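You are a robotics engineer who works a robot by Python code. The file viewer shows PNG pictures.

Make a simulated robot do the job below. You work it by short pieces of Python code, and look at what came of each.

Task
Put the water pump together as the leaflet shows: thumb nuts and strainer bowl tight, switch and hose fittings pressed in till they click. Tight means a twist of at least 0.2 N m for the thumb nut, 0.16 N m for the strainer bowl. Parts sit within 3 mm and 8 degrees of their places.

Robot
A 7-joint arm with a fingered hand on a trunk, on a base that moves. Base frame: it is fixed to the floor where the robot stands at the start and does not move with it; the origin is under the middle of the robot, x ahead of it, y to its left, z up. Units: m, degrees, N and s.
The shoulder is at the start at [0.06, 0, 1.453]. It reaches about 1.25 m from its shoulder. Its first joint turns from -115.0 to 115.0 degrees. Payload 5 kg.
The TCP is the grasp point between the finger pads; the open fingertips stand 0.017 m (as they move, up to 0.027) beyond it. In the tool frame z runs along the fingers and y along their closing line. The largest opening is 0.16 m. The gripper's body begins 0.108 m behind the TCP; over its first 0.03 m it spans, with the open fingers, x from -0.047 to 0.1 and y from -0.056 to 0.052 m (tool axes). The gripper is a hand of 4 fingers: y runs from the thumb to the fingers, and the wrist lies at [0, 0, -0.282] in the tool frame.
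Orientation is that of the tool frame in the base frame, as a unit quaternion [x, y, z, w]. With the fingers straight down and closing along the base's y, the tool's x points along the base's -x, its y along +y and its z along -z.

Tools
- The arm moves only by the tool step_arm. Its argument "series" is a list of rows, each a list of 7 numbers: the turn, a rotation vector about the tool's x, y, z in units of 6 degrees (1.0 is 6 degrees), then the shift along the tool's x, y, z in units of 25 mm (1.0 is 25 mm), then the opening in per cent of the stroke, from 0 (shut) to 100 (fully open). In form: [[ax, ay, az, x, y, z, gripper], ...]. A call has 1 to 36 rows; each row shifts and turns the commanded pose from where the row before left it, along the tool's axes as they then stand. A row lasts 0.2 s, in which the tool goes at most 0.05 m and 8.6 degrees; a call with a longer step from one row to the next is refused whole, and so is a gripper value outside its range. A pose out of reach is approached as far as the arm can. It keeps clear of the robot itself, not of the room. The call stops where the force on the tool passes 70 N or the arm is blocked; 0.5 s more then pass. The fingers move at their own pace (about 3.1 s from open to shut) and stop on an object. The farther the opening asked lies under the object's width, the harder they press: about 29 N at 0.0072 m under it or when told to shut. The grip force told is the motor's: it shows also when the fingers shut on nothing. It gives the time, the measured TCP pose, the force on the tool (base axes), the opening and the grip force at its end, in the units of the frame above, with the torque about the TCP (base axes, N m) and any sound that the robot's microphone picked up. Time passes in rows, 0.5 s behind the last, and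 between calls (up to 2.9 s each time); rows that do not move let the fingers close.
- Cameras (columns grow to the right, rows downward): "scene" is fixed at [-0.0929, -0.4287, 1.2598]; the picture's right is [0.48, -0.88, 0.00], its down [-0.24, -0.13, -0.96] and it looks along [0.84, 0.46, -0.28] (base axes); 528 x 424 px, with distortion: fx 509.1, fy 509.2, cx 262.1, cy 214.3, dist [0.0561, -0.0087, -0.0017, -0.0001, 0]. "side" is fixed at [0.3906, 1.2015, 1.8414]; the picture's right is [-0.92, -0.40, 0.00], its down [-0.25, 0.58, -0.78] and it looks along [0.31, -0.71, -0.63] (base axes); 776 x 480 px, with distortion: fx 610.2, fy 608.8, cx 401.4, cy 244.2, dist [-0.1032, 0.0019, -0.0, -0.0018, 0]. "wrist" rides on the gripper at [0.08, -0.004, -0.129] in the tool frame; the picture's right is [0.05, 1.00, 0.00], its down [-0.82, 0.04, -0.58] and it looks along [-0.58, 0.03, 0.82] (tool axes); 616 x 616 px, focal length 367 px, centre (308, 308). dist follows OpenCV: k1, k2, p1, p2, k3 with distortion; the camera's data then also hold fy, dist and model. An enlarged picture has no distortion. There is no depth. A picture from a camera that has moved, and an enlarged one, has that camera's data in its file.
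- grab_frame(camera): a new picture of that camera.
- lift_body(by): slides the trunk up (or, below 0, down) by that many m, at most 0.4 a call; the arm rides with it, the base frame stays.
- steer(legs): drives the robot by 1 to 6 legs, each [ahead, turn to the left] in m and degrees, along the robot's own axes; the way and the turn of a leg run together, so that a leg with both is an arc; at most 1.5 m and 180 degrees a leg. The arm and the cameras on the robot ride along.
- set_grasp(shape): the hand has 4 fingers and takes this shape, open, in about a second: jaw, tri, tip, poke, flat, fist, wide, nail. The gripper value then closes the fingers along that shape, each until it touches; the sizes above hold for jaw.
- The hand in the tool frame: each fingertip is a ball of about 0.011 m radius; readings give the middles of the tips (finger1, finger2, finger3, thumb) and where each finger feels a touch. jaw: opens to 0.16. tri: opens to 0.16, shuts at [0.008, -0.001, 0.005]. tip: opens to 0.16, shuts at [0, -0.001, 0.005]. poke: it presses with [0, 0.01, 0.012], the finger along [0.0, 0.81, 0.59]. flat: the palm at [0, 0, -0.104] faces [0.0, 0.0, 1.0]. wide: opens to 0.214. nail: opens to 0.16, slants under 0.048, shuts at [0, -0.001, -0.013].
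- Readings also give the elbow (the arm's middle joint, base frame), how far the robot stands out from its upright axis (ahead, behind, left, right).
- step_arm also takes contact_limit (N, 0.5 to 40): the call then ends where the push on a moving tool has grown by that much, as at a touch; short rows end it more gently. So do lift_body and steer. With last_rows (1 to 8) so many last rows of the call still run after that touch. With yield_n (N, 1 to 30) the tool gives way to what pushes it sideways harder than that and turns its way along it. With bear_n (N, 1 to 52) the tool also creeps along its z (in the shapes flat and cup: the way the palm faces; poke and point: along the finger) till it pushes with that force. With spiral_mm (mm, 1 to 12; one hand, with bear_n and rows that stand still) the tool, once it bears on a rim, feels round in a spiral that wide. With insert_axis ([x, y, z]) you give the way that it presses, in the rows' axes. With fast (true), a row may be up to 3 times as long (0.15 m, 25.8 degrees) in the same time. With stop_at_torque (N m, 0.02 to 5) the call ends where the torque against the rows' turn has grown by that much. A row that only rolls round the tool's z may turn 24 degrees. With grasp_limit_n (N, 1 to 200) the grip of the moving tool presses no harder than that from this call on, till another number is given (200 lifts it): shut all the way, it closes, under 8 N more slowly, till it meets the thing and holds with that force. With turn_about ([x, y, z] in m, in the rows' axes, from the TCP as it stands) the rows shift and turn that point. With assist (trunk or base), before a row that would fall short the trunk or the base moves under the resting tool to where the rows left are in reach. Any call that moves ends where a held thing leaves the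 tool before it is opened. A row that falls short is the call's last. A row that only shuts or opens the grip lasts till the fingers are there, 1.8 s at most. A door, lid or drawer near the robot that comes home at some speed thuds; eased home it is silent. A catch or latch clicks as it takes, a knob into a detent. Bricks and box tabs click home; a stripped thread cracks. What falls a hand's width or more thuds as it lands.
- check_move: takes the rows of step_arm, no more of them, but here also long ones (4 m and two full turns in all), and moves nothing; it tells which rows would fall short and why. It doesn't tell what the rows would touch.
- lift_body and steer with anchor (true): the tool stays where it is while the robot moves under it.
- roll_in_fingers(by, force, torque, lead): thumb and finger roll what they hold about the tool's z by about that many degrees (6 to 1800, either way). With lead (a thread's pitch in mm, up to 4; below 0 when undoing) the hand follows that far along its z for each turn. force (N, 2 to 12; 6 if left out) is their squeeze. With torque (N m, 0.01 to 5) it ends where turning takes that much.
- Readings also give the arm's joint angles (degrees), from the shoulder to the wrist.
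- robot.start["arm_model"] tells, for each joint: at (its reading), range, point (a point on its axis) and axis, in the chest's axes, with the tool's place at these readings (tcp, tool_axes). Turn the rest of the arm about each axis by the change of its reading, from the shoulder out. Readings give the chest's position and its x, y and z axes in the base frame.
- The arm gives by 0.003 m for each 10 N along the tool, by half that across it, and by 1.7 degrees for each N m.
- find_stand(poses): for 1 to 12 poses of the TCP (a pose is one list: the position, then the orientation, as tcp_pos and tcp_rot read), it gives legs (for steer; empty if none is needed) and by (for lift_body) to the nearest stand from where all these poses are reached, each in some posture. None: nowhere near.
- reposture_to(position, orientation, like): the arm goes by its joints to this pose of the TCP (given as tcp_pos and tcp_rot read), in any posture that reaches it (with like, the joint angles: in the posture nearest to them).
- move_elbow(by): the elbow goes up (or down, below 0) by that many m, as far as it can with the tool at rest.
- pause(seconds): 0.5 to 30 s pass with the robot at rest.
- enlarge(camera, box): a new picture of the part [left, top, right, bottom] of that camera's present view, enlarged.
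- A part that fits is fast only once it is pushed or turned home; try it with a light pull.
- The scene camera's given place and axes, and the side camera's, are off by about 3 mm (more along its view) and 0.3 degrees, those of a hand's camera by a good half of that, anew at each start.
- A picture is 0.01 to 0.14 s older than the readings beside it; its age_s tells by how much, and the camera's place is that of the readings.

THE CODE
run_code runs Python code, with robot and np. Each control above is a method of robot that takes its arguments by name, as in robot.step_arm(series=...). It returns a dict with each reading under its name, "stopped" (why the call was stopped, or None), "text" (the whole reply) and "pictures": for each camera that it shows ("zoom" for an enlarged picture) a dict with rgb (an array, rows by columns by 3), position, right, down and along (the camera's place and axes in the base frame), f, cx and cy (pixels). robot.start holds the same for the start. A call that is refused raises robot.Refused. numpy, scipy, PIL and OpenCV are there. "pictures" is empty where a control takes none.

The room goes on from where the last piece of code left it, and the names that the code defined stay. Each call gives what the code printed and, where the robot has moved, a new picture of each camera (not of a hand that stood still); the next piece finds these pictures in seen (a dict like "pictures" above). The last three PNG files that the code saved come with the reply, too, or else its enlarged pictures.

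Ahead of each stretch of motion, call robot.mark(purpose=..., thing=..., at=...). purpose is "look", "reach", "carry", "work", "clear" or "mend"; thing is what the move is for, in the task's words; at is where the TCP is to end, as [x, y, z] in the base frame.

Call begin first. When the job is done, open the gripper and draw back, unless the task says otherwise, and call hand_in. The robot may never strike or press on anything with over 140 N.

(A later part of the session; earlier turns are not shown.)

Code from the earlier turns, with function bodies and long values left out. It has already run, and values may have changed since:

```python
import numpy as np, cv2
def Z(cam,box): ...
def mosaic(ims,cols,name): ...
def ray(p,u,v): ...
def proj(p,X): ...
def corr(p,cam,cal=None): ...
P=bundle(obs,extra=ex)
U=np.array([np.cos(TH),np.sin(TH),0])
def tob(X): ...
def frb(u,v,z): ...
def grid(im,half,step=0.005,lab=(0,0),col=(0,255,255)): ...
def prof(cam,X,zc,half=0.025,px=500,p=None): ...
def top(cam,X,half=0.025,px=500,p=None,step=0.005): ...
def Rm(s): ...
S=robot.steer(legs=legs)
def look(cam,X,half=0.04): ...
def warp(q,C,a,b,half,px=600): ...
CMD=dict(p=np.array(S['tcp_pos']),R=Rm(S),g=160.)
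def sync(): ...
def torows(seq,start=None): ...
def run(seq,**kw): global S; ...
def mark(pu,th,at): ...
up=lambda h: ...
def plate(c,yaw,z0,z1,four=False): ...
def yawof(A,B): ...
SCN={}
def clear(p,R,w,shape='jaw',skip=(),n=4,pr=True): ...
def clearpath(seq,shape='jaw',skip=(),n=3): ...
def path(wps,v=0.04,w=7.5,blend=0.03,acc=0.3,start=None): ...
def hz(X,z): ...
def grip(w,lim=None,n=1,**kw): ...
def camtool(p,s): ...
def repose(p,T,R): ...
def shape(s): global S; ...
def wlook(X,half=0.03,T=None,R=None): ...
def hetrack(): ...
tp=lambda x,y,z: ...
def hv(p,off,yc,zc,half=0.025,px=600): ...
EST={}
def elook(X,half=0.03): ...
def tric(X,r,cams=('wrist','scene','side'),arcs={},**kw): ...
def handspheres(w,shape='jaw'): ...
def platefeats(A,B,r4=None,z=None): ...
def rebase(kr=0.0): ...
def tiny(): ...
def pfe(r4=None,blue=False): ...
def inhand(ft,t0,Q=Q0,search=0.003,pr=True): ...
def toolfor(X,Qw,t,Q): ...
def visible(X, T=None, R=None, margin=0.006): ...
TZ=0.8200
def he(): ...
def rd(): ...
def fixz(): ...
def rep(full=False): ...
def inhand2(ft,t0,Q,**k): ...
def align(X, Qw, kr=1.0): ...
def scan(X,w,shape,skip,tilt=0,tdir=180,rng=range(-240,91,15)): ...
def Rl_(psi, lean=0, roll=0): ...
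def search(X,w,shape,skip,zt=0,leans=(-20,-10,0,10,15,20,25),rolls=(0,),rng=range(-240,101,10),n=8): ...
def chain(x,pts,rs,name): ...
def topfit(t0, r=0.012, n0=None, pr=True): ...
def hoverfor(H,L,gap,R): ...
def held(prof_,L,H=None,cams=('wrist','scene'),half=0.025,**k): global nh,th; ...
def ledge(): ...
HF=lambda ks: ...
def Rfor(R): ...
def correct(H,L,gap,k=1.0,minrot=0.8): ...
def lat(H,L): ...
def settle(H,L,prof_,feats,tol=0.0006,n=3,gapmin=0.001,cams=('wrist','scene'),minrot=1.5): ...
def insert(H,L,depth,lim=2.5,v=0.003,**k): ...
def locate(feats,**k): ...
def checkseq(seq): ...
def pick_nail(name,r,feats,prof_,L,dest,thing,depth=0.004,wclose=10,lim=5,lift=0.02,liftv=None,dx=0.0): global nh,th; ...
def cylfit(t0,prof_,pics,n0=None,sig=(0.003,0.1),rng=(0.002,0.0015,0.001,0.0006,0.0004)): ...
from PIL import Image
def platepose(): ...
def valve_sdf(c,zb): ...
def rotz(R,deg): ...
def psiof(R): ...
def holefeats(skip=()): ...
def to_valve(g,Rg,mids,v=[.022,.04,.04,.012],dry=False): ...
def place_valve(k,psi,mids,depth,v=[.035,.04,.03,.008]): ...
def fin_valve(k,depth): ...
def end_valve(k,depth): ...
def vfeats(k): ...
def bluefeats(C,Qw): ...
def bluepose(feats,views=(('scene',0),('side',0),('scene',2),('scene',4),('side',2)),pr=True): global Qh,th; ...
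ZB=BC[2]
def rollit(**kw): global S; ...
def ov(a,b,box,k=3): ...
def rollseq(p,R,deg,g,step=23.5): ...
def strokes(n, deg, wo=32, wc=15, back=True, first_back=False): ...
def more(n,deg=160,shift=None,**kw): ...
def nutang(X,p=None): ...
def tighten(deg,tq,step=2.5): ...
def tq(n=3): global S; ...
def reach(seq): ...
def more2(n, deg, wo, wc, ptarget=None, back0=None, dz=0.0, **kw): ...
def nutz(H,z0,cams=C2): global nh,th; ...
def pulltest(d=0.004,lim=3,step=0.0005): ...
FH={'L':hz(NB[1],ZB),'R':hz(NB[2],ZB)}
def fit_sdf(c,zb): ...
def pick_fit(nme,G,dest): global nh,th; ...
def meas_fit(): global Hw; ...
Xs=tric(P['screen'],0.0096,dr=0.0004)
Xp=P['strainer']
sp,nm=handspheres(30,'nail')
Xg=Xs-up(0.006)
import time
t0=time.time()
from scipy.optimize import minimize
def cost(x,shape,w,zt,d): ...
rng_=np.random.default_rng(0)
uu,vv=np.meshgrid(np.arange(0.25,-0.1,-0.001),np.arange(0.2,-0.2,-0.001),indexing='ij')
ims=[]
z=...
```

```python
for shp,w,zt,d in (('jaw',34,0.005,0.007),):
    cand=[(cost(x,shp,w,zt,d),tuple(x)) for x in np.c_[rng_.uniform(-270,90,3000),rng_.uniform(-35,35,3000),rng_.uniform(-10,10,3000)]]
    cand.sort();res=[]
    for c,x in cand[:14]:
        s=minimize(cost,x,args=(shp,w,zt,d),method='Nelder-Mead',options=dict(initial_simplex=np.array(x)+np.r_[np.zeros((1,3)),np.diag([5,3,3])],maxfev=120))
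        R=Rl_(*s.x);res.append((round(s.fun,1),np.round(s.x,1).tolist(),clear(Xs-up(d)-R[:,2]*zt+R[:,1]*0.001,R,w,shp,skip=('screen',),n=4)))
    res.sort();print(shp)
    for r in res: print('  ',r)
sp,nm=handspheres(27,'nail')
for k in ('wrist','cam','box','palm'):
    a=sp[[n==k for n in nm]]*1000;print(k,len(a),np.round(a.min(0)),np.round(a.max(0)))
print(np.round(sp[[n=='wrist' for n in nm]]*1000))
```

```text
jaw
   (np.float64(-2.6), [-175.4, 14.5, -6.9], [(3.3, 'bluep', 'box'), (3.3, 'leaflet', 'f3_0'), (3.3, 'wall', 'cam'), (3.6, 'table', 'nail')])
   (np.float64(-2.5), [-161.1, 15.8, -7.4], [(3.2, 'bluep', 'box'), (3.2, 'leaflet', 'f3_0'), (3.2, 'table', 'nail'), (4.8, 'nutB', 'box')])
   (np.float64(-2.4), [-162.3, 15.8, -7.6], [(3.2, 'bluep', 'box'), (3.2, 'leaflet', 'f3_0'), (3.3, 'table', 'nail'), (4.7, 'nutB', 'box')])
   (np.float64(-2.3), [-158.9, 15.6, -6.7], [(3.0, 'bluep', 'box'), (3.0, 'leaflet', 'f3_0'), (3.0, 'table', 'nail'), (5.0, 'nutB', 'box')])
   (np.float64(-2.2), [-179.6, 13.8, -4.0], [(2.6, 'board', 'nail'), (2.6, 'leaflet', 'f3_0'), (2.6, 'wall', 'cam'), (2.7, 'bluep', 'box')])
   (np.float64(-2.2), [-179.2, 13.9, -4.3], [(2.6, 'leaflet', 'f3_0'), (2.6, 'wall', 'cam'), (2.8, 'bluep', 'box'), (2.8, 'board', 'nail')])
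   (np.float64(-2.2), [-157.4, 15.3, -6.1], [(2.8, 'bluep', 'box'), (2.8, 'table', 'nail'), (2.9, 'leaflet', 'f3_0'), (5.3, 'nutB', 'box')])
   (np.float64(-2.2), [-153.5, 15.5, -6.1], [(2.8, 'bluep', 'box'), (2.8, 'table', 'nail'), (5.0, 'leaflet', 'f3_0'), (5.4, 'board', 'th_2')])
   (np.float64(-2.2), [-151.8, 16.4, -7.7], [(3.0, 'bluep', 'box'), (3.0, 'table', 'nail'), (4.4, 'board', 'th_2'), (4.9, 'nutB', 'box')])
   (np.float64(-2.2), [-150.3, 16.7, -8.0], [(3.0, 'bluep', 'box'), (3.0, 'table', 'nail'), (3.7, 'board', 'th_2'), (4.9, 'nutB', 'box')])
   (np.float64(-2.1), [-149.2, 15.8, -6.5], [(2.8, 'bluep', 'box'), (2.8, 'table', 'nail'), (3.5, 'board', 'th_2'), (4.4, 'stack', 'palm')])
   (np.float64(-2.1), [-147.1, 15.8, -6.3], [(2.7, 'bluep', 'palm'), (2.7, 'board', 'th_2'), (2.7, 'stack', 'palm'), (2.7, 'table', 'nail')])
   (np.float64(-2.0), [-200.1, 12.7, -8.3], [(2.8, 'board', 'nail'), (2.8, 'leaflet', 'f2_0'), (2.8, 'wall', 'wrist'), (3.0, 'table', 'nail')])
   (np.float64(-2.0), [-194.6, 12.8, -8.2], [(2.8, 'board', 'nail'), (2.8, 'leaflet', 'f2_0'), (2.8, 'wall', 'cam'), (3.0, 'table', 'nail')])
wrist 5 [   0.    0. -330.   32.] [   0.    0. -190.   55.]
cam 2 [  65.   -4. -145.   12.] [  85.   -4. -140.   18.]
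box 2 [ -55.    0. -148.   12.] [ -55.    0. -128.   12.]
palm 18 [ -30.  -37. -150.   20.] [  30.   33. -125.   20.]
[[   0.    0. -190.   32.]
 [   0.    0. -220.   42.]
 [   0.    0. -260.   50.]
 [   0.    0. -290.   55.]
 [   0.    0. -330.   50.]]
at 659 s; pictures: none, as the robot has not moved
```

```python
xg=np.array([-145.,19.8,-5.3]);Rg=Rl_(*xg);Gs=Xs-up(0.0055)+Rg[:,2]*0.002+Rg[:,1]*0.0015
print(tob(Gs)*1000,clear(Gs,Rg,29,'nail',skip=('screen',),n=8))
g0=tob(Gs)*1000
def cl6(q,w=29,n=3,skip=('screen',)): return clear(frb(*(q[:3]/1000)),Rl_(*q[3:]),w,'nail',skip=skip,n=n)
q=np.r_[g0,xg];cor=[q]
for dv,dz in ((3,14),(15,20),(30,25),(50,35),(70,55),(85,90),(90,130),(90,170),(90,210)):
    qp=cor[-1]
    def c_(x):
        q=np.array([x[0],g0[1]+dv,g0[2]+dz,*x[1:]]);return -min(cl6(q)[0][0],22)+0.012*np.sum(((q-qp)[[0,3,4,5]]*[1,1,2,2])**2)**0.5*5
    s=minimize(c_,qp[[0,3,4,5]],method='Nelder-Mead',options=dict(initial_simplex=qp[[0,3,4,5]]+np.r_[np.zeros((1,4)),np.diag([5,5,-2,2])],maxfev=200))
    q=np.array([s.x[0],g0[1]+dv,g0[2]+dz,*s.x[1:]]);cor.append(q);print(np.round(q,1),cl6(q,n=4))
```

```text
[100.8931 -15.6337 841.9955] [(6.8, 'stack', 'palm'), (7.5, 'bluep', 'palm'), (7.5, 'leafbase', 'sq2'), (7.6, 'board', 'th_1'), (9.2, 'table', 'sq2'), (12.3, 'leaflet', 'f3_0'), (13.4, 'wall', 'wrist'), (14.7, 'nutB', 'box')]
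[ 108.7  -12.6  856.  -143.7   20.6   -8.4] [(15.3, 'bluep', 'palm'), (15.3, 'nutB', 'box'), (15.3, 'wall', 'wrist'), (15.7, 'stack', 'palm')]
[ 108.9   -0.6  862.  -143.9   20.4   -8.5] [(16.1, 'nutB', 'box'), (16.1, 'wall', 'f1_2'), (16.7, 'bluep', 'box'), (20.8, 'leaflet', 'f3_1')]
[ 108.9   14.4  867.  -145.7   19.3   -8.9] [(18.7, 'bluep', 'box'), (18.7, 'wall', 'f1_2'), (20.0, 'nutB', 'box'), (24.7, 'leaflet', 'f3_1')]
[ 107.1   34.4  877.  -146.7   18.8   -9.2] [(22.0, 'wall', 'f1_2'), (29.7, 'leaflet', 'f3_2'), (32.2, 'nutB', 'box'), (33.0, 'bluep', 'box')]
[ 107.1   54.4  897.  -146.7   18.8   -9.2] [(22.0, 'wall', 'f1_2'), (34.4, 'leaflet', 'f3_2'), (41.3, 'strport', 'th_1'), (52.1, 'bluep', 'sq0')]
[ 107.1   69.4  932.  -146.7   18.8   -9.2] [(22.0, 'wall', 'f1_2'), (37.1, 'leaflet', 'f3_2'), (57.9, 'nutB', 'sq0'), (59.2, 'bluep', 'sq0')]
[ 107.1   74.4  972.  -146.7   18.8   -9.2] [(22.0, 'wall', 'f1_2'), (39.6, 'leaflet', 'f3_2'), (64.7, 'bluep', 'f2_2'), (64.7, 'nutB', 'sq1')]
[ 107.1   74.4 1012.  -146.7   18.8   -9.2] [(22.0, 'wall', 'f1_2'), (43.7, 'leaflet', 'f3_2'), (71.4, 'nutB', 'f2_2'), (72.2, 'bluep', 'f2_2')]
[ 107.1   74.4 1052.  -146.7   18.8   -9.2] [(22.0, 'wall', 'f1_2'), (54.0, 'leaflet', 'f3_2'), (88.8, 'nutB', 'f2_2'), (90.6, 'FL', 'th_2')]
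at 659 s; pictures: none, as the robot has not moved
```

```python
ps=look('side',frb(0.13,-0.06,0.93),0.17);q=corr(ps,'side');im=ps['rgb'].copy();im=cv2.resize(im,None,fx=2,fy=2,interpolation=cv2.INTER_CUBIC)
rngs=np.random.default_rng(1)
pts=np.c_[rngs.uniform(0.0,0.26,3000000),rngs.uniform(-0.16,-0.03,3000000),rngs.uniform(0.818,1.1,3000000)]
for k,c in (('leaflet',(255,0,0)),('leafbase',(0,0,255))):
    d=SCN[k](pts);a=pts[d<0.0003];print(k,len(a),np.round(a.min(0)*1000),np.round(a.max(0)*1000))
    a=a[a[:,1]>-0.10][:1500]
    for X in a:
        uv=proj(q,frb(*X))[0]*2;cv2.circle(im,(int(uv[0]),int(uv[1])),1,c,-1)
for v in np.arange(-0.1,0.2,0.01):
    uv=proj(q,frb(0.238,v,TZ))[0]*2;cv2.circle(im,(int(uv[0]),int(uv[1])),2,(0,255,0),-1)
Image.fromarray(im).save('a.png')
```

```text
leaflet 32903 [  46. -160.  823.] [ 201.  -81. 1085.]
leafbase 16047 [  36. -160.  820.] [228. -87. 823.]
at 659 s; pictures: a.png
```

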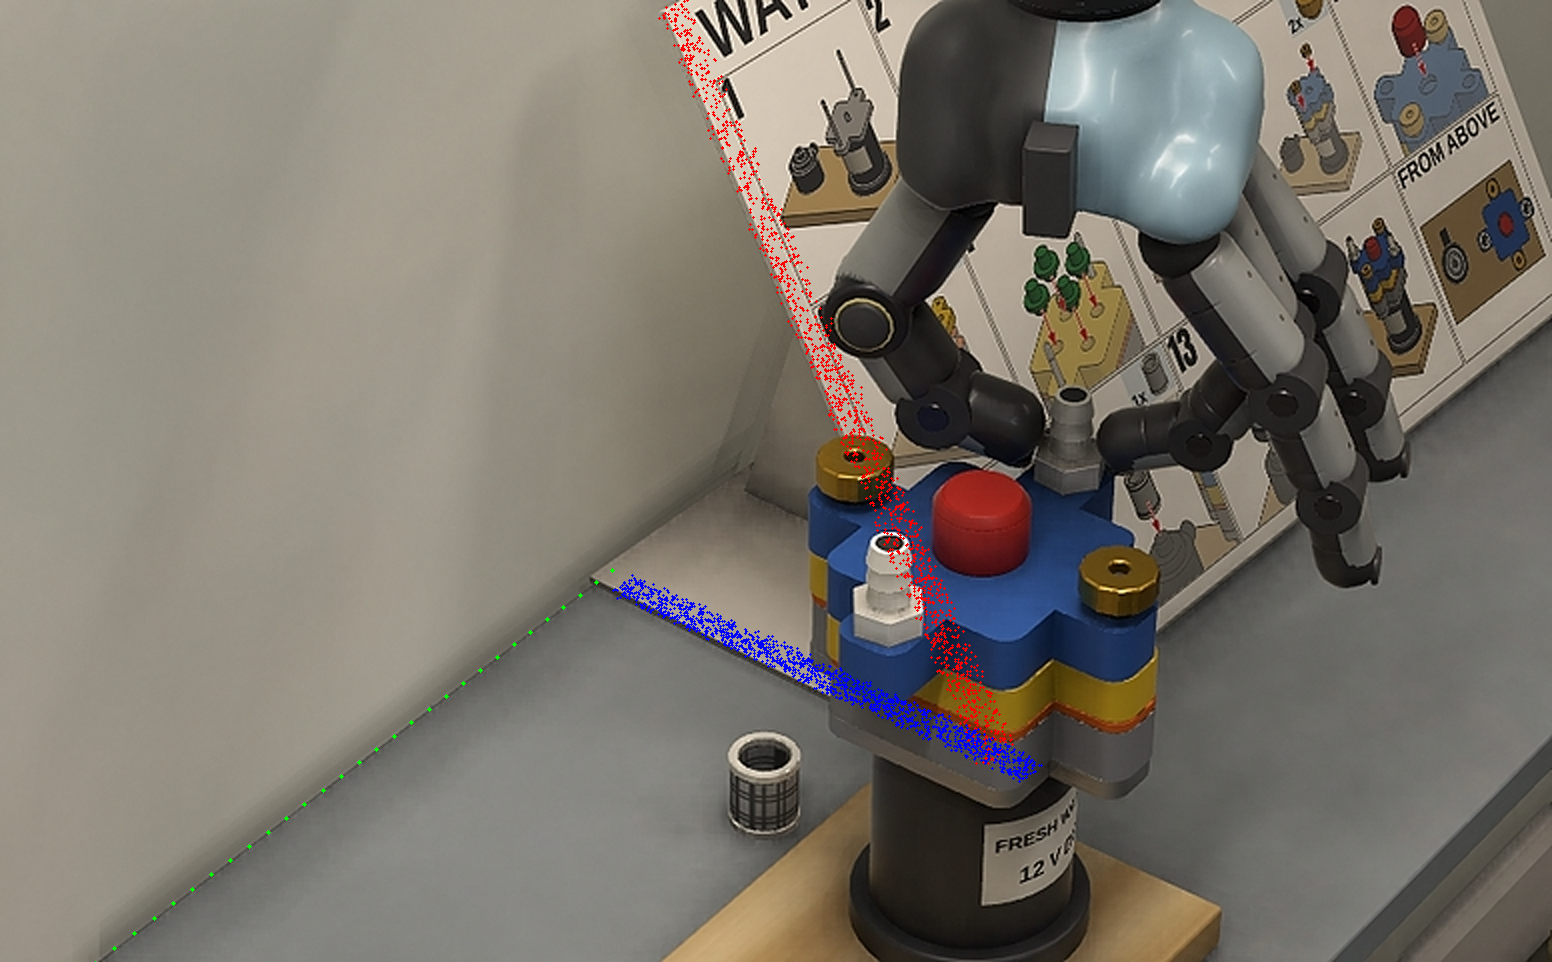

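```python
o,d=ray(q,748/2,492/2);t=(0.823-o[2])/d[2];pb=tob(o+t*d);print('prop foot',pb*1000)
vp=pb[1]
def prop_sdf(X,vp=vp):
    # a slab over the whole space behind the leaflet, from the prop's edge to the right
    return np.maximum.reduce([X[:,1]-vp,0.15-X[:,0],X[:,2]-1.03,-0.45-X[:,1]])
SCN['prop']=prop_sdf
print(clear(Gs,Rg,29,'nail',skip=('screen',),n=8))
def W(q,g=None): return (frb(*(np.array(q[:3])/1000)),Rl_(*q[3:]),g)
st=dict(p=CMD['p'],R=CMD['R'],g=29)
p0=tob(CMD['p'])*1000
wps=[(CMD['p']+up(0.042),CMD['R'],29),W([-5,-35,1062,70,0,0]),W([-10,20,1075,-10,0,0]),W([25,75,1065,-85,8,-2]),W([85,85,990,-140,17,-8]),W([104,58,905,-146.5,18.8,-9]),W([107,20,868,-146,19.3,-8.5]),W([106,-8,858,-145,19.8,-6.5])]
seq=path(wps,v=[.012,.04,.04,.04,.04,.03,.018,.008],w=8.0,blend=[.01,.02,.025,.03,.03,.02,.01],start=st)
print(len(seq))
for i,(p,R,g) in enumerate(seq):
    if i%2==0: print(i,np.round(tob(p)*1000),round(psiof(R)),clear(p,R,g,'nail',n=2))
```

```text
prop foot [ 225.1771 -170.6002  823.    ]
[(6.8, 'stack', 'palm'), (7.5, 'bluep', 'palm'), (7.5, 'leafbase', 'sq2'), (7.6, 'board', 'th_1'), (9.2, 'table', 'sq2'), (12.3, 'leaflet', 'f3_0'), (13.4, 'wall', 'wrist'), (14.7, 'nutB', 'box')]
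47
0 [   2.  -51. 1009.] -246 [(6.2, 'FR', 'f2_2'), (13.0, 'nutB', 'th_1')]
2 [   2.  -51. 1033.] -246 [(15.9, 'FR', 'f2_2'), (32.7, 'switch', 'th_2')]
4 [   0.  -48. 1044.] -251 [(25.5, 'FR', 'f2_2'), (40.9, 'switch', 'th_2')]
6 [  -1.  -44. 1051.] -265 [(31.4, 'FR', 'th_2'), (47.7, 'switch', 'th_2')]
8 [  -4.  -38. 1057.] 79 [(36.6, 'FR', 'th_2'), (49.4, 'nutA', 'sq2')]
10 [  -5.  -30. 1062.] 63 [(40.6, 'FR', 'th_2'), (52.2, 'switch', 'f2_2')]
12 [  -6.  -19. 1066.] 47 [(43.4, 'FR', 'th_2'), (53.4, 'switch', 'f2_2')]
14 [  -7.   -8. 1068.] 31 [(46.4, 'FR', 'th_2'), (52.1, 'FL', 'sq2')]
16 [  -8.    3. 1071.] 15 [(50.2, 'FR', 'th_2'), (52.1, 'FL', 'f2_2')]
18 [  -7.   13. 1072.] -1 [(49.7, 'FL', 'f2_2'), (53.8, 'FR', 'th_2')]
20 [  -5.   24. 1073.] -16 [(49.3, 'FL', 'f2_2'), (59.1, 'FR', 'th_1')]
22 [   1.   36. 1072.] -32 [(48.6, 'FL', 'f2_2'), (59.3, 'switch', 'th_2')]
24 [   8.   48. 1070.] -48 [(49.6, 'FL', 'th_2'), (59.0, 'switch', 'th_2')]
26 [  15.   59. 1067.] -64 [(43.6, 'FL', 'th_2'), (61.2, 'switch', 'th_2')]
28 [  23.   67. 1062.] -80 [(38.3, 'FL', 'th_2'), (64.6, 'switch', 'th_2')]
30 [  37.   76. 1050.] -95 [(31.0, 'FL', 'th_2'), (59.1, 'bluep', 'th_2')]
32 [  54.   80. 1028.] -111 [(31.0, 'FL', 'th_2'), (44.8, 'bluep', 'th_2')]
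34 [  71.   83. 1006.] -126 [(37.8, 'wall', 'f1_2'), (45.4, 'bluep', 'th_2')]
36 [ 86.  80. 979.] -138 [(35.8, 'wall', 'f1_2'), (50.8, 'leaflet', 'f3_2')]
38 [100.  64. 923.] -142 [(27.2, 'wall', 'f1_2'), (33.1, 'leaflet', 'f3_2')]
40 [105.  43. 890.] -143 [(22.5, 'wall', 'wrist'), (29.4, 'leaflet', 'f3_2')]
42 [107.  19. 869.] -143 [(19.1, 'wall', 'wrist'), (20.3, 'bluep', 'box')]
44 [106.   5. 863.] -143 [(14.7, 'bluep', 'box'), (14.7, 'nutB', 'box')]
46 [106.  -8. 858.] -143 [(12.4, 'wall', 'wrist'), (13.7, 'leaflet', 'f3_0')]
at 659 s; pictures: none, as the robot has not moved
```

```python
r=robot.check_move(series=torows(seq[1::2]+[seq[-1],(Gs,Rg,29)]));print(r['text'])
if 'every row is in reach' in r['text']:
    mark('clear','hose fitting',CMD['p']+up(0.042))
    grip(27,200,n=1)
    wps1=[(CMD['p']+up(0.042),CMD['R'],27),W([-5,-35,1062,70,0,0]),W([-10,20,1075,-10,0,0]),W([25,75,1065,-85,8,-2],30),W([85,85,990,-140,17,-8]),W([104,55,900,-146.5,18.8,-9])]
    seq1=path(wps1,v=[.014,.04,.04,.04,.04,.035],w=8.0,blend=[.01,.02,.025,.03,.03])
    print(len(seq1),clearpath(seq1,'nail',n=4))
    run(seq1[:4])
    if not S['stopped']:
        mark('reach','screen',Gs);run(seq1[4:])
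```

```text
every row is in reach
fingertips at the last pose, as now bent (base frame): [[0.947, -0.022, 0.837], [0.893, 0.044, 0.854], [0.893, -0.04, 0.857], [0.878, 0.081, 0.852]]
t 660.2 tcp [ -1.2 -51.2 999.5] err [-2.7 -0.4 -0.7] [ 0.01 -0.11  0.21] F [0.5, 0.3, 0.2] M [0.04, 0.0, 0.0] w 0.0262 ff 0.1 elbow [-0.2  -0.33  1.59]
    mean force: [0.06, -0.19, -0.9]
    fingertips: [[0.0301, 0.1226, -0.0126], [0.0, 0.0243, -0.0116], [-0.0297, 0.1233, -0.0133], [-0.0003, -0.0261, -0.014]]
    joint angles: [64.8, 71.1, 51.8, 121.9, -91.2, 49.2, -143.8]
40 [(5.2, 'FR', 'f2_2', 0), (10.5, 'nutB', 'th_1', 0), (13.3, 'bluep', 'th_2', 0), (20.1, 'switch', 'th_2', 0)]
t 661.4 tcp [  -1.5  -48.7 1042.7] err [-2.2  0.1 -0.1] [-0.22 -0.43 -0.03] F [0.6, 0.1, -0.2] M [0.03, 0.02, 0.0] w 0.0266 ff 0.1 elbow [-0.21 -0.32  1.62]
    fingertips: [[0.0307, 0.1218, -0.0133], [0.0, 0.0243, -0.0116], [-0.0295, 0.1225, -0.0125], [-0.0005, -0.026, -0.0134]]
    joint angles: [66.5, 67.4, 55.2, 123.8, -86.9, 50.3, -142.8]
t 669.0 tcp [101.5  54.  900.8] err [-2.5 -1.   0.8] [-0.06 -0.28 -0.01] F [0.3, -0.2, -0.8] M [-0.01, 0.0, -0.02] w 0.0282 ff 0.2 elbow [-0.03 -0.12  1.5 ]
    fingertips: [[0.0307, 0.1218, -0.0133], [0.0008, 0.0265, -0.0112], [-0.0295, 0.1225, -0.0125], [0.001, -0.0272, -0.0146]]
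    joint angles: [32.9, 81.6, 42.4, 93.5, -80.2, 63.2, 117.4]
at 669 s; pictures: scene, wrist, side
```

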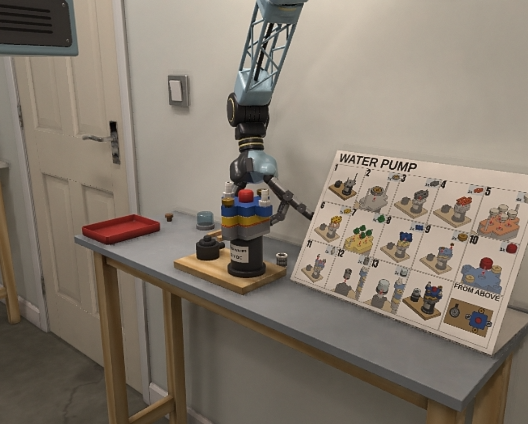

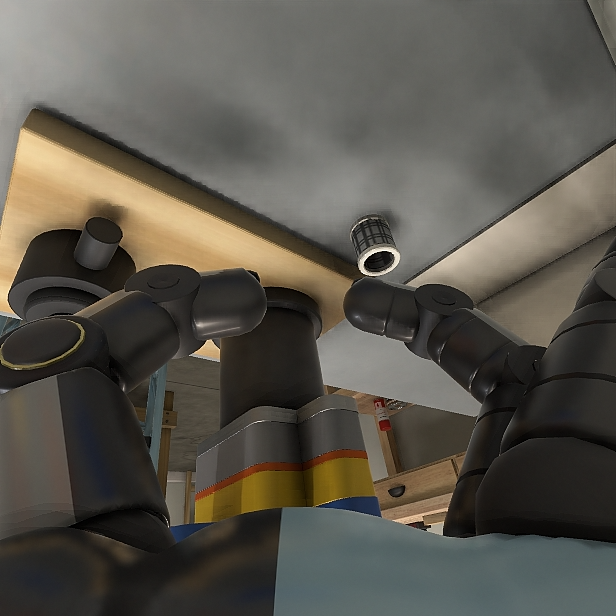

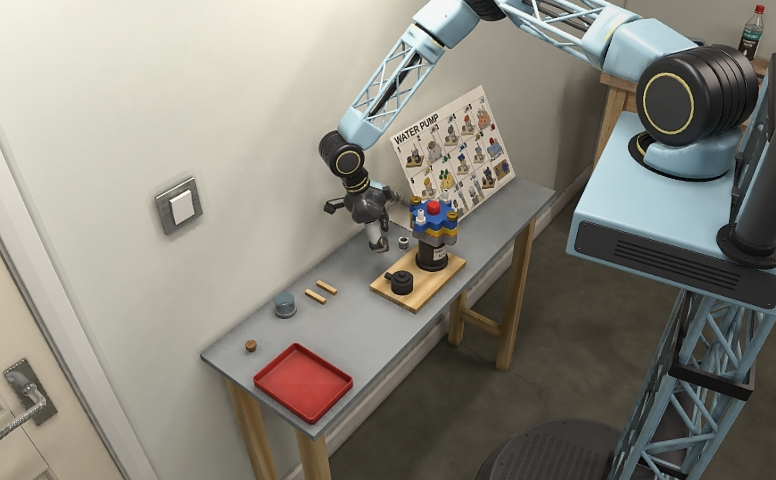

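```python
T,R=locate([(Xs,0.0096)])
ims=[]
sp,nm=handspheres(28.2,'nail')
for cam,half in (('side',0.2),('scene',0.2)):
    ps=look(cam,T+up(0.12),half);q=corr(ps,cam);im=cv2.resize(ps['rgb'],None,fx=1.5,fy=1.5,interpolation=cv2.INTER_CUBIC)
    for s,n in zip(sp,nm):
        if n in('palm','box','cam','wrist'):
            X=T+R@s[:3];uv=proj(q,X)[0]*1.5;rr=s[3]*q['f']/((X-q['position'])@q['along'])*1.5
            cv2.circle(im,(int(uv[0]),int(uv[1])),int(rr),{'palm':(0,255,0),'box':(255,0,0),'cam':(255,255,0),'wrist':(0,255,255)}[n],1)
    ims.append(im)
mosaic(ims,2,'a.png')
```

```text
EST [102.25  54.85 900.33] -cmd [-1.75 -0.15  0.33] -read [ 0.8  0.8 -0.5] rot-cmd [-0.13 -0.28  0.02] res 0.0 r [9.5]
at 669 s; pictures: none, as the robot has not moved
```

View a.png

```text
The path a.png is not an absolute path, it should start with `/`. Maybe you meant /a.png?
```

```python
import os;print(os.getcwd(),[i.shape for i in ims])
mosaic([cv2.resize(i,(int(i.shape[1]*700/i.shape[0]),700)) for i in ims],2,'c.png')
```

```text
/workdir/runs/start0 [(722, 1164, 3), (638, 792, 3)]
at 669 s; pictures: none, as the robot has not moved
```

```python
Image.fromarray(ims[0]).save('a.png');Image.fromarray(ims[1]).save('b.png')
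```

```text
at 669 s; pictures: a.png, b.png
```

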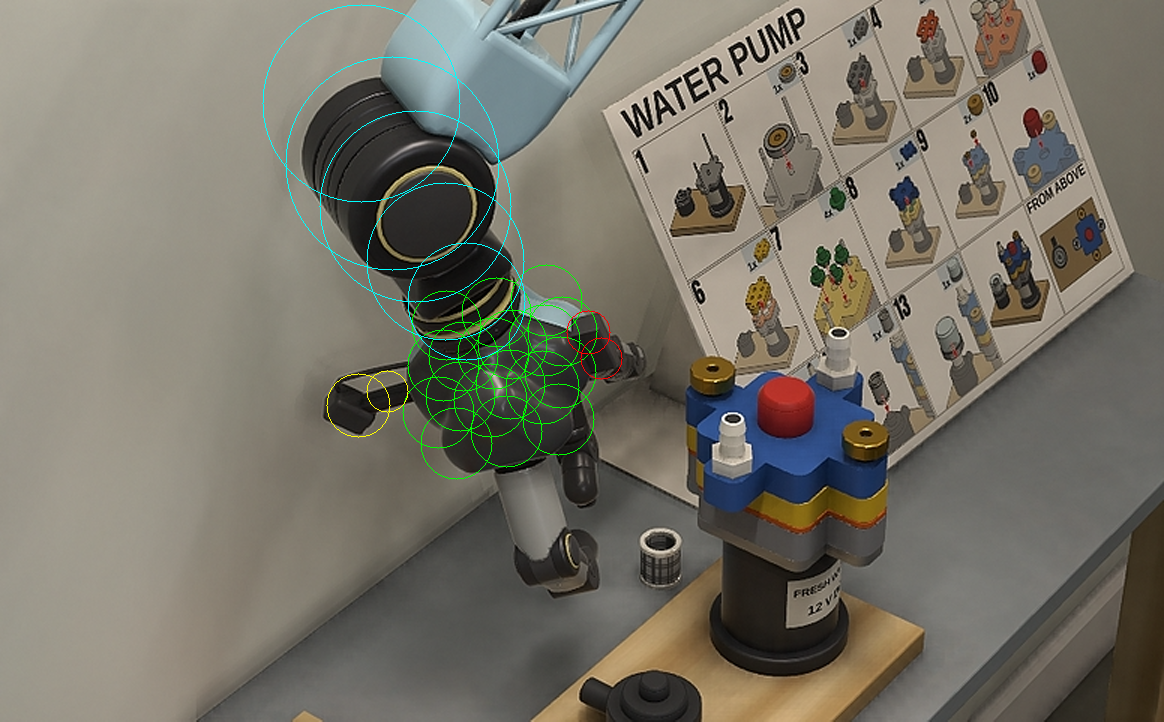

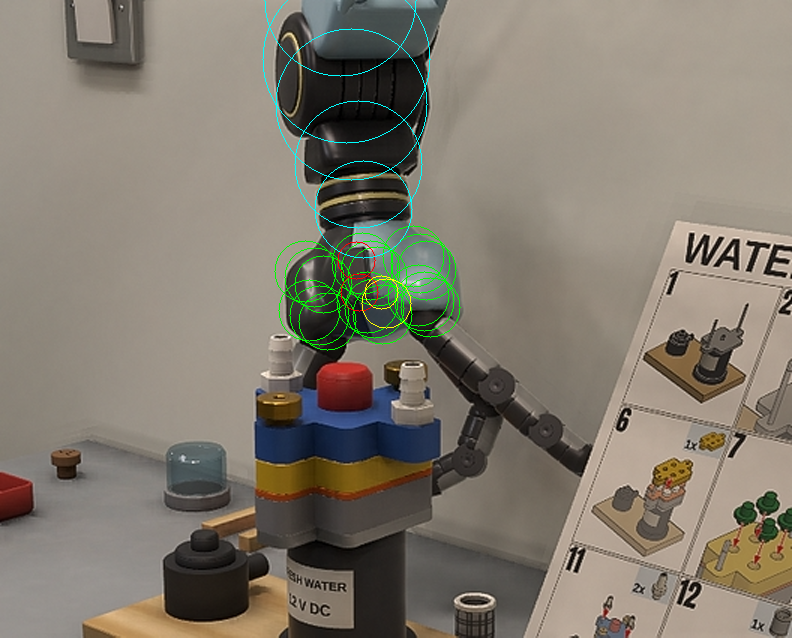

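```python
rebase()
hv=[104.5,-11,855,-145,19.8,-6]
seq2=path([W([107,20,868,-146,19.3,-8.5]),W(hv)],v=[.012,.008],w=8.0,blend=[.012])
print(len(seq2),clearpath(seq2,'nail',n=5))
if reach(seq2): run(seq2,contact_limit=3)
T,R=locate([(Xs,0.0096)])
print(clear(T,R,29,'nail',n=6), 'screen in tool',np.round(R.T@(Xs-T)*1000,1))
mosaic([EST['ims'][0],prof('side',Xs,0.85,0.04,400),prof('scene',Xs,0.85,0.04,400)],3,'a.png')
```

```text
9 [(11.3, 'screen', 'th_2', 8), (12.0, 'wall', 'wrist', 8), (12.4, 'leaflet', 'f3_0', 8), (12.6, 'nutB', 'box', 7), (12.7, 'bluep', 'palm', 8)]
t 672.7 tcp [104.6  -9.6 854.2] err [ 0.1  1.4 -0.8] [-0.08 -0.42  0.14] F [1.2, -0.8, 0.3] M [0.01, -0.07, 0.04] w 0.0282 ff 0.1 elbow [-0.04 -0.16  1.47]
    fingertips: [[0.0307, 0.1218, -0.0133], [0.0008, 0.0265, -0.0112], [-0.0295, 0.1225, -0.0125], [0.001, -0.0272, -0.0146]]
    joint angles: [37.2, 85.3, 40.1, 89.0, -80.7, 61.0, 109.0]
EST [104.75  -9.18 853.38] -cmd [ 0.25  1.82 -1.62] -read [ 0.1  0.4 -0.8] rot-cmd [-0.14 -0.35  0.17] res 0.01 r [9.5]
[(11.1, 'screen', 'f2_2'), (12.4, 'nutB', 'box'), (13.1, 'bluep', 'box'), (13.9, 'leaflet', 'f3_0'), (14.1, 'wall', 'wrist'), (14.2, 'stack', 'palm')] screen in tool [-4.5  0.7  6.1]
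at 673 s; pictures: scene, wrist, side, a.png
```

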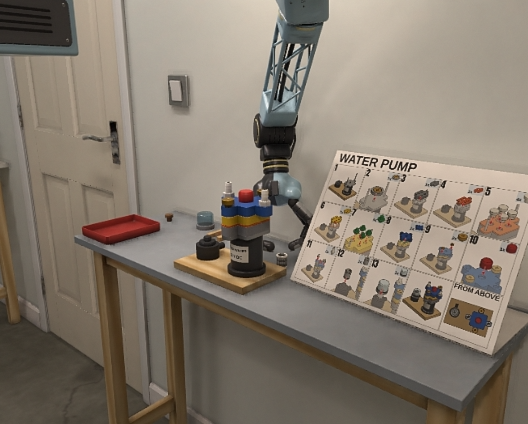

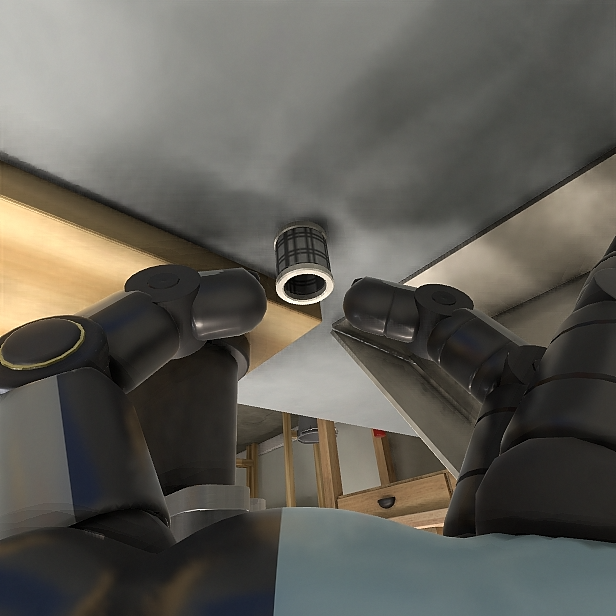

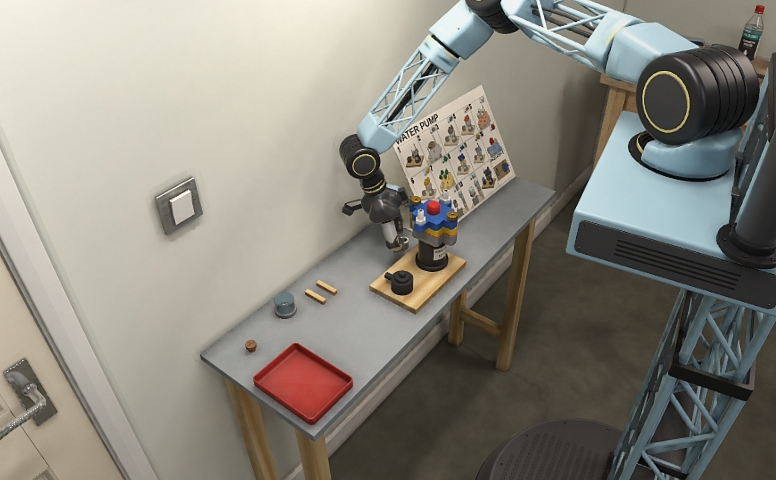

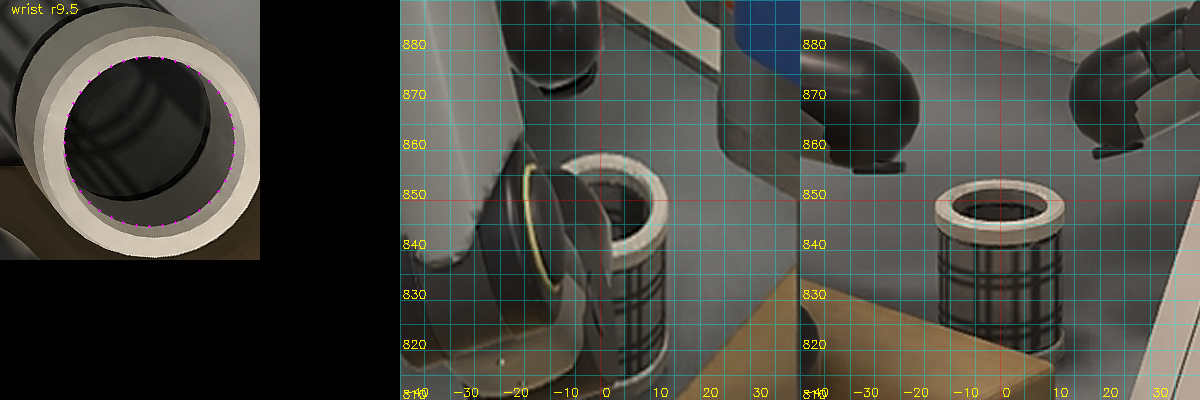

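```python
rebase()
Rg=Rl_(-145,19.8,-5.3)
Gs=Xs-up(0.0035)-Rg@np.array([0,-0.0012,-0.003])
print(tob(Gs)*1000,clear(Gs,Rg,28,'nail',n=6))
seq=path([(Gs+up(0.006)+Rg[:,0]*0.001,Rg),(Gs,Rg)],v=[.004,.003],blend=0.002)
if reach(seq): run(seq,contact_limit=2.5)
T,R=locate([(Xs,0.0096)])
print(clear(T,R,28,'nail',n=6), 'off',np.round(R.T@(T-Gs)*1000,1))
mosaic([EST['ims'][0],prof('side',Xs,0.845,0.03,400),prof('scene',Xs,0.845,0.03,400)],3,'a.png')
```

```text
[100.4907 -15.6635 843.0326] [(1.8, 'screen', 'th_2'), (6.5, 'stack', 'palm'), (6.9, 'bluep', 'palm'), (8.4, 'leafbase', 'sq2'), (8.6, 'board', 'th_1'), (10.2, 'table', 'sq2')]
t 674.1 tcp [100.6 -17.3 843.1] err [ 0.1 -1.6  0.1] [-0.02 -0.03 -0.03] F [0.8, 0.1, 0.2] M [0.0, -0.01, 0.0] w 0.0282 ff 0.0 elbow [-0.04 -0.16  1.46]
    fingertips: [[0.0307, 0.1218, -0.0133], [0.0008, 0.0265, -0.0112], [-0.0295, 0.1225, -0.0125], [0.001, -0.0272, -0.0146]]
    joint angles: [37.7, 86.2, 39.6, 88.3, -80.3, 60.4, 108.0]
EST [100.34 -15.7  842.59] -cmd [-0.15 -0.03 -0.45] -read [-0.2  1.6 -0.5] rot-cmd [-0.05 -0.   -0.02] res 0.0 r [9.5]
[(1.7, 'screen', 'th_2'), (6.5, 'stack', 'palm'), (7.0, 'bluep', 'palm'), (8.1, 'board', 'th_1'), (8.1, 'leafbase', 'sq2'), (9.8, 'table', 'sq2')] off [ 0.  -0.1  0.5]
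at 674 s; pictures: scene, wrist, side, a.png
```

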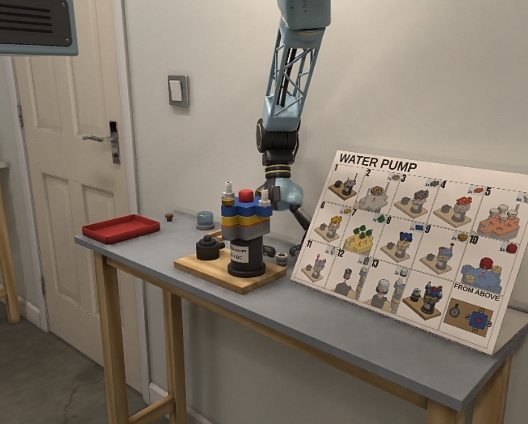

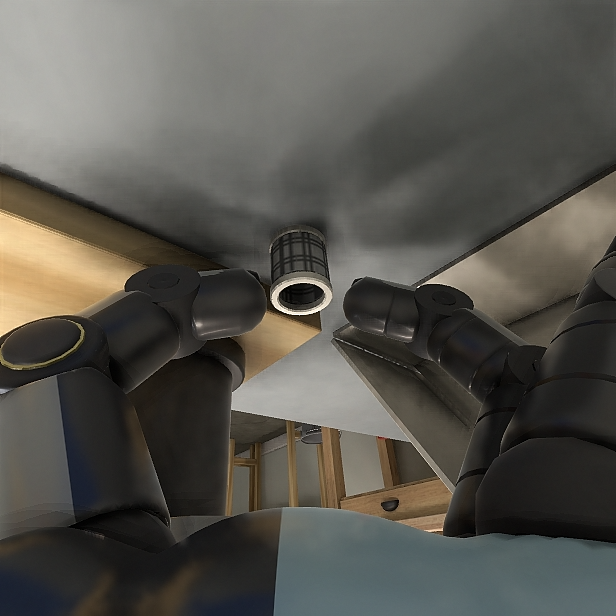

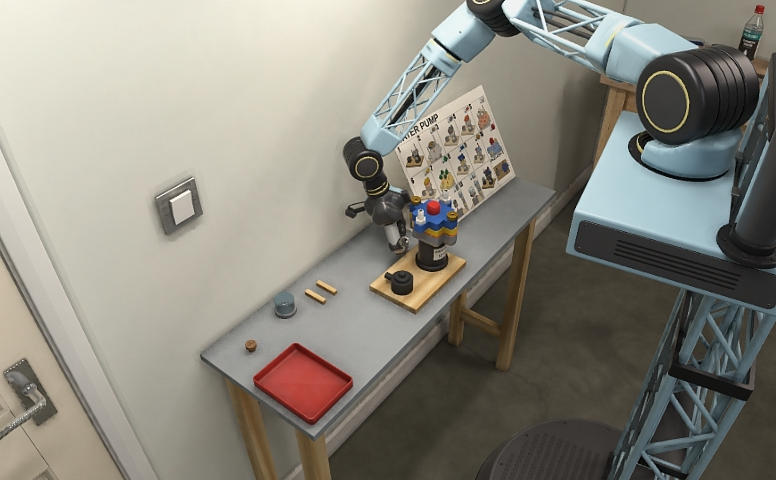

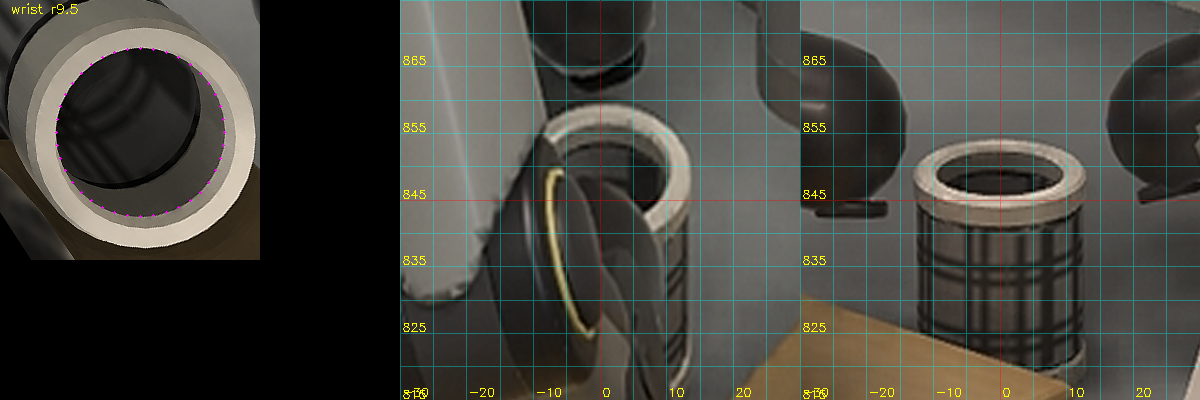

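```python
rebase();p=CMD['p']-Rg[:,1]*0.0012
run([(p,Rg,CMD['g']),(p,Rg,10),(p,Rg,10)],grasp_limit_n=6)
SCR=[(0.0095,0.0001,'all'),(0.013,0.0008,50),(0.013,0.004,50),(0.013,0.0262,40),(0.0126,(0.008,0.024),'sil')]
LS=0.030
mark('carry','screen',P['strainer']+up(0.02))
if S['finger_force']>1.5:
    seq=path([W([105,-11,856,-145,19.8,-6.5])],v=0.006)
    if reach(seq): run(seq,contact_limit=4)
th=Rg.T@(Xs-p);nh=Rg.T@up(1)
EST['T'],EST['R'],EST['t']=CMD['p'].copy(),Rm(S),S['clock']
X,n=held(SCR,LS,cams=('wrist','scene'),half=0.03)
mosaic(EST['cims']+[prof('scene',X,X[2]-0.012,0.03,400)],3,'a.png')
```

```text
t 675.7 tcp [ 99.8 -15.4 843.7] err [ 0.2 -0.6  1.2] [-0.02 -0.03 -0.03] F [0.3, 0.4, 0.9] M [0.0, -0.01, 0.02] w 0.0178 ff 6.1 elbow [-0.05 -0.16  1.46]
    mean force: [0.29, 0.13, 0.76]
    fingertips: [[0.029, 0.1069, -0.0014], [0.0003, 0.0178, -0.0119], [-0.0295, 0.1071, -0.0009], [0.0003, -0.0231, -0.0133]]
    touch: [-, [-0.0014, 0.011, -0.0022], -, [-0.0002, -0.0141, -0.0036]]
    joint angles: [37.7, 86.2, 39.6, 88.4, -80.3, 60.4, 108.1]
t 676.7 tcp [103.9 -11.2 858.2] err [-1.1 -0.2  2.2] [ 0.13 -0.36 -0.09] F [-1.5, 0.2, 0.2] M [-0.02, 0.01, -0.01] w 0.0173 ff 5.6 elbow [-0.04 -0.15  1.47]
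    fingertips: [[0.0298, 0.1061, 0.0], [0.0003, 0.0178, -0.0119], [-0.03, 0.1066, 0.0002], [0.0003, -0.0231, -0.0133]]
    touch: [-, [-0.0009, 0.011, -0.002], -, [-0.0011, -0.0141, -0.0043]]
    joint angles: [37.4, 85.0, 40.1, 89.5, -81.1, 61.0, 109.4]
held [-2.71 -0.85 -6.24] tilt u,v [1.3 2.4]
at 677 s; pictures: scene, wrist, side, a.png
```

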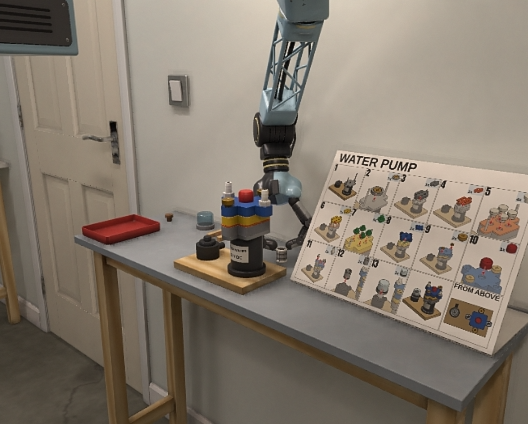

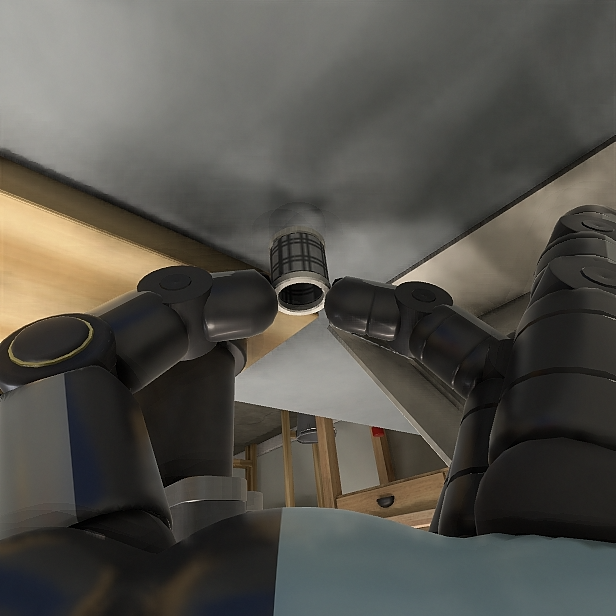

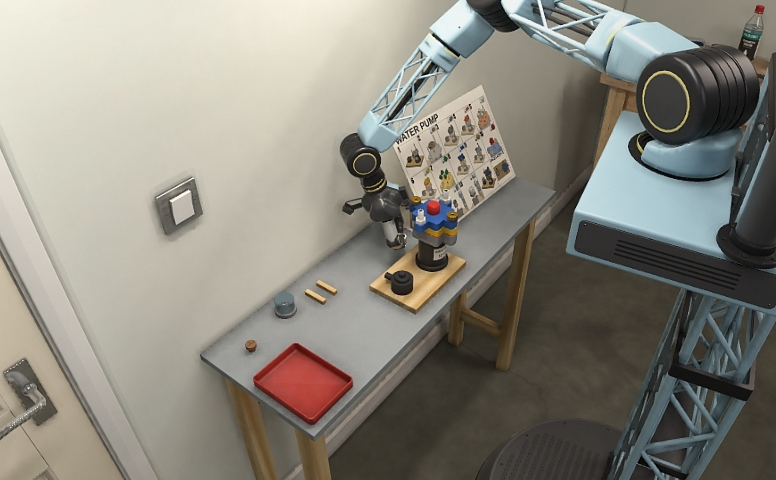

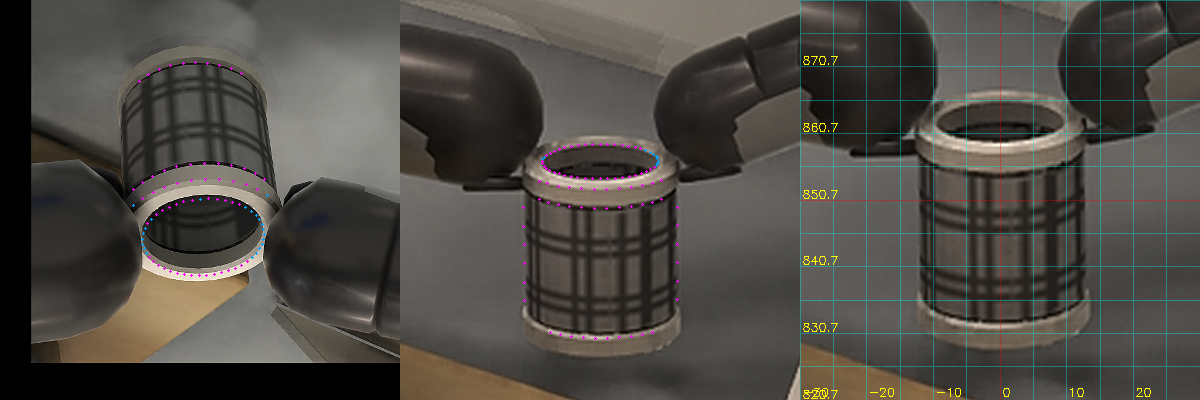

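```python
def gam(im,g=0.5): return (255*(np.clip(im.astype(float)*1.6,0,255)/255)**g).astype(np.uint8)
def prof2(cam,X,zc,half=0.025,px=500,p=None,g=0.5):
    C=np.array([X[0],X[1],zc]);q=corr(p or look(cam,C,half),cam)
    d=C-q['position'];d[2]=0;d/=np.linalg.norm(d);a=np.array([d[1],-d[0],0])
    return grid(gam(warp(q,C,a,np.array([0,0,1.]),half,px),g),half,lab=(0,zc))
Xp=P['strainer']
pics=[look(c,hz(Xp,0.87),0.04) for c in ('scene','side')]
STR=[(0.0088,(0.003,0.008),'sil'),(0.0268,(0.02,0.04),'sil'),(0.0192,(0.011,0.015),'sil')]
X,n=cylfit(hz(Xp,0.8865),STR,pics,sig=(0.003,0.002));print(tob(X)*1000,n)
Xp2=hz(X,0.8865)
mosaic([prof2('scene',Xp2,0.875,0.03,600),prof2('side',Xp2,0.875,0.03,600)],2,'a.png')
```

```text
[ -0.2048 125.1847 886.4996] [0.0002 0.0003 1.    ]
at 677 s; pictures: a.png
```

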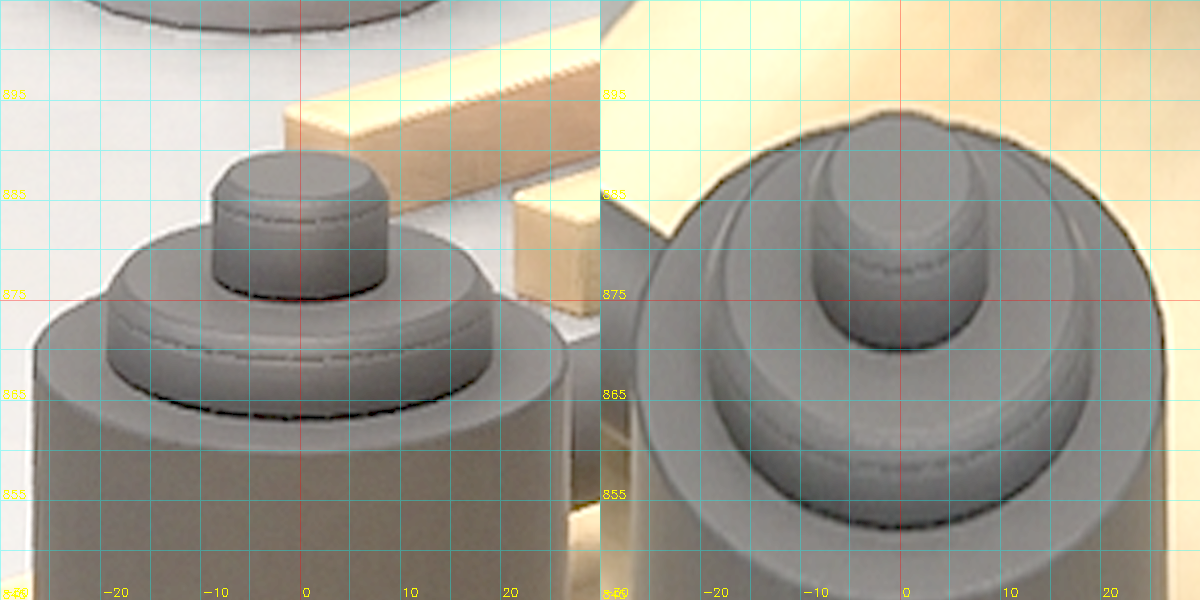

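```python
HP=hz(Xp2,0.8877);P['strainer']=HP.copy();ZBOSS=0.8779;ZBODY=0.8696
del SCN['screen']
R0s=CMD['R'].copy()
for ps in (-130,-115,-100,-90,-80,-70,-60):
    R=Rfor(Rl_(ps,19.8,-6));T=hoverfor(hz(HP,ZBOSS),LS,0,R)
    print(ps,np.round(tob(T)*1000,1),clear(T,R,28,'nail',n=3))
R3=Rfor(Rl_(-100,19.8,-6));T3=hoverfor(HP,LS,0.005,R3)
wps=[W([107,20,868,-146,19.3,-8.5]),W([100,60,895,-144,18.8,-9]),(frb(0.055,0.115,0.93),Rl_(-122,19.5,-6)),(T3+up(0.008)+U*0.008,R3),(T3,R3)]
seq=path(wps,v=[.012,.022,.03,.025,.008],w=6,blend=[.012,.02,.025,.006],acc=0.2)
print(len(seq))
for i,(p,R,g) in enumerate(seq):
    B=p+R@(th-nh*LS);b=tob(B)[None]
    if i%2==0 or i==len(seq)-1: print(i,np.round(tob(p)*1000),round(psiof(R)),clear(p,R,18,'nail',n=2),min((round(float(f(b)[0])*1000),k) for k,f in SCN.items()))
print(reach(seq))
```

```text
-130 [  1.4 124.9 901.2] [(12.2, 'stack', 'sq2'), (12.3, 'flange', 'sq2'), (18.9, 'bluep', 'sq0')]
-115 [  1.4 125.3 901.2] [(19.4, 'strpost', 'th_2'), (23.6, 'strboss', 'th_2'), (30.8, 'strbody', 'th_2')]
-100 [  1.3 125.7 901.2] [(19.4, 'strpost', 'th_2'), (23.6, 'strboss', 'th_2'), (30.8, 'strbody', 'th_2')]
-90 [  1.2 126.  901.2] [(19.3, 'strpost', 'th_2'), (23.6, 'strboss', 'th_2'), (30.8, 'strbody', 'th_2')]
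-80 [  1.1 126.2 901.2] [(19.2, 'strpost', 'th_2'), (23.6, 'strboss', 'th_2'), (30.8, 'strbody', 'th_2')]
-70 [  0.9 126.4 901.2] [(19.2, 'strpost', 'th_2'), (23.5, 'strboss', 'th_2'), (30.8, 'strbody', 'th_2')]
-60 [  0.6 126.6 901.2] [(19.1, 'strpost', 'th_2'), (23.5, 'strboss', 'th_2'), (30.8, 'strbody', 'th_2')]
16
0 [105.  -4. 859.] -143 [(12.5, 'nutB', 'box'), (13.6, 'bluep', 'box')] (15, 'table')
2 [106.  17. 867.] -143 [(18.6, 'bluep', 'box'), (18.8, 'wall', 'wrist')] (24, 'table')
4 [102.  47. 886.] -142 [(24.1, 'wall', 'f1_2'), (34.4, 'leaflet', 'f3_2')] (41, 'board')
6 [ 86.  78. 906.] -134 [(31.6, 'wall', 'f1_2'), (40.6, 'strport', 'th_1')] (49, 'board')
8 [ 60. 107. 925.] -123 [(42.0, 'strpost', 'th_1'), (46.9, 'wall', 'f1_2')] (38, 'strport')
10 [ 36. 119. 927.] -111 [(41.0, 'strpost', 'th_2'), (49.2, 'strboss', 'th_2')] (31, 'strboss')
12 [ 15. 124. 925.] -101 [(37.9, 'strpost', 'th_2'), (46.8, 'strboss', 'th_2')] (16, 'strpost')
14 [  5. 126. 919.] -98 [(33.5, 'strpost', 'th_2'), (41.4, 'strboss', 'th_2')] (10, 'strpost')
15 [  1. 126. 916.] -98 [(31.1, 'strpost', 'th_2'), (38.1, 'strboss', 'th_2')] (7, 'strpost')
True
at 677 s; pictures: scene, wrist, side
```

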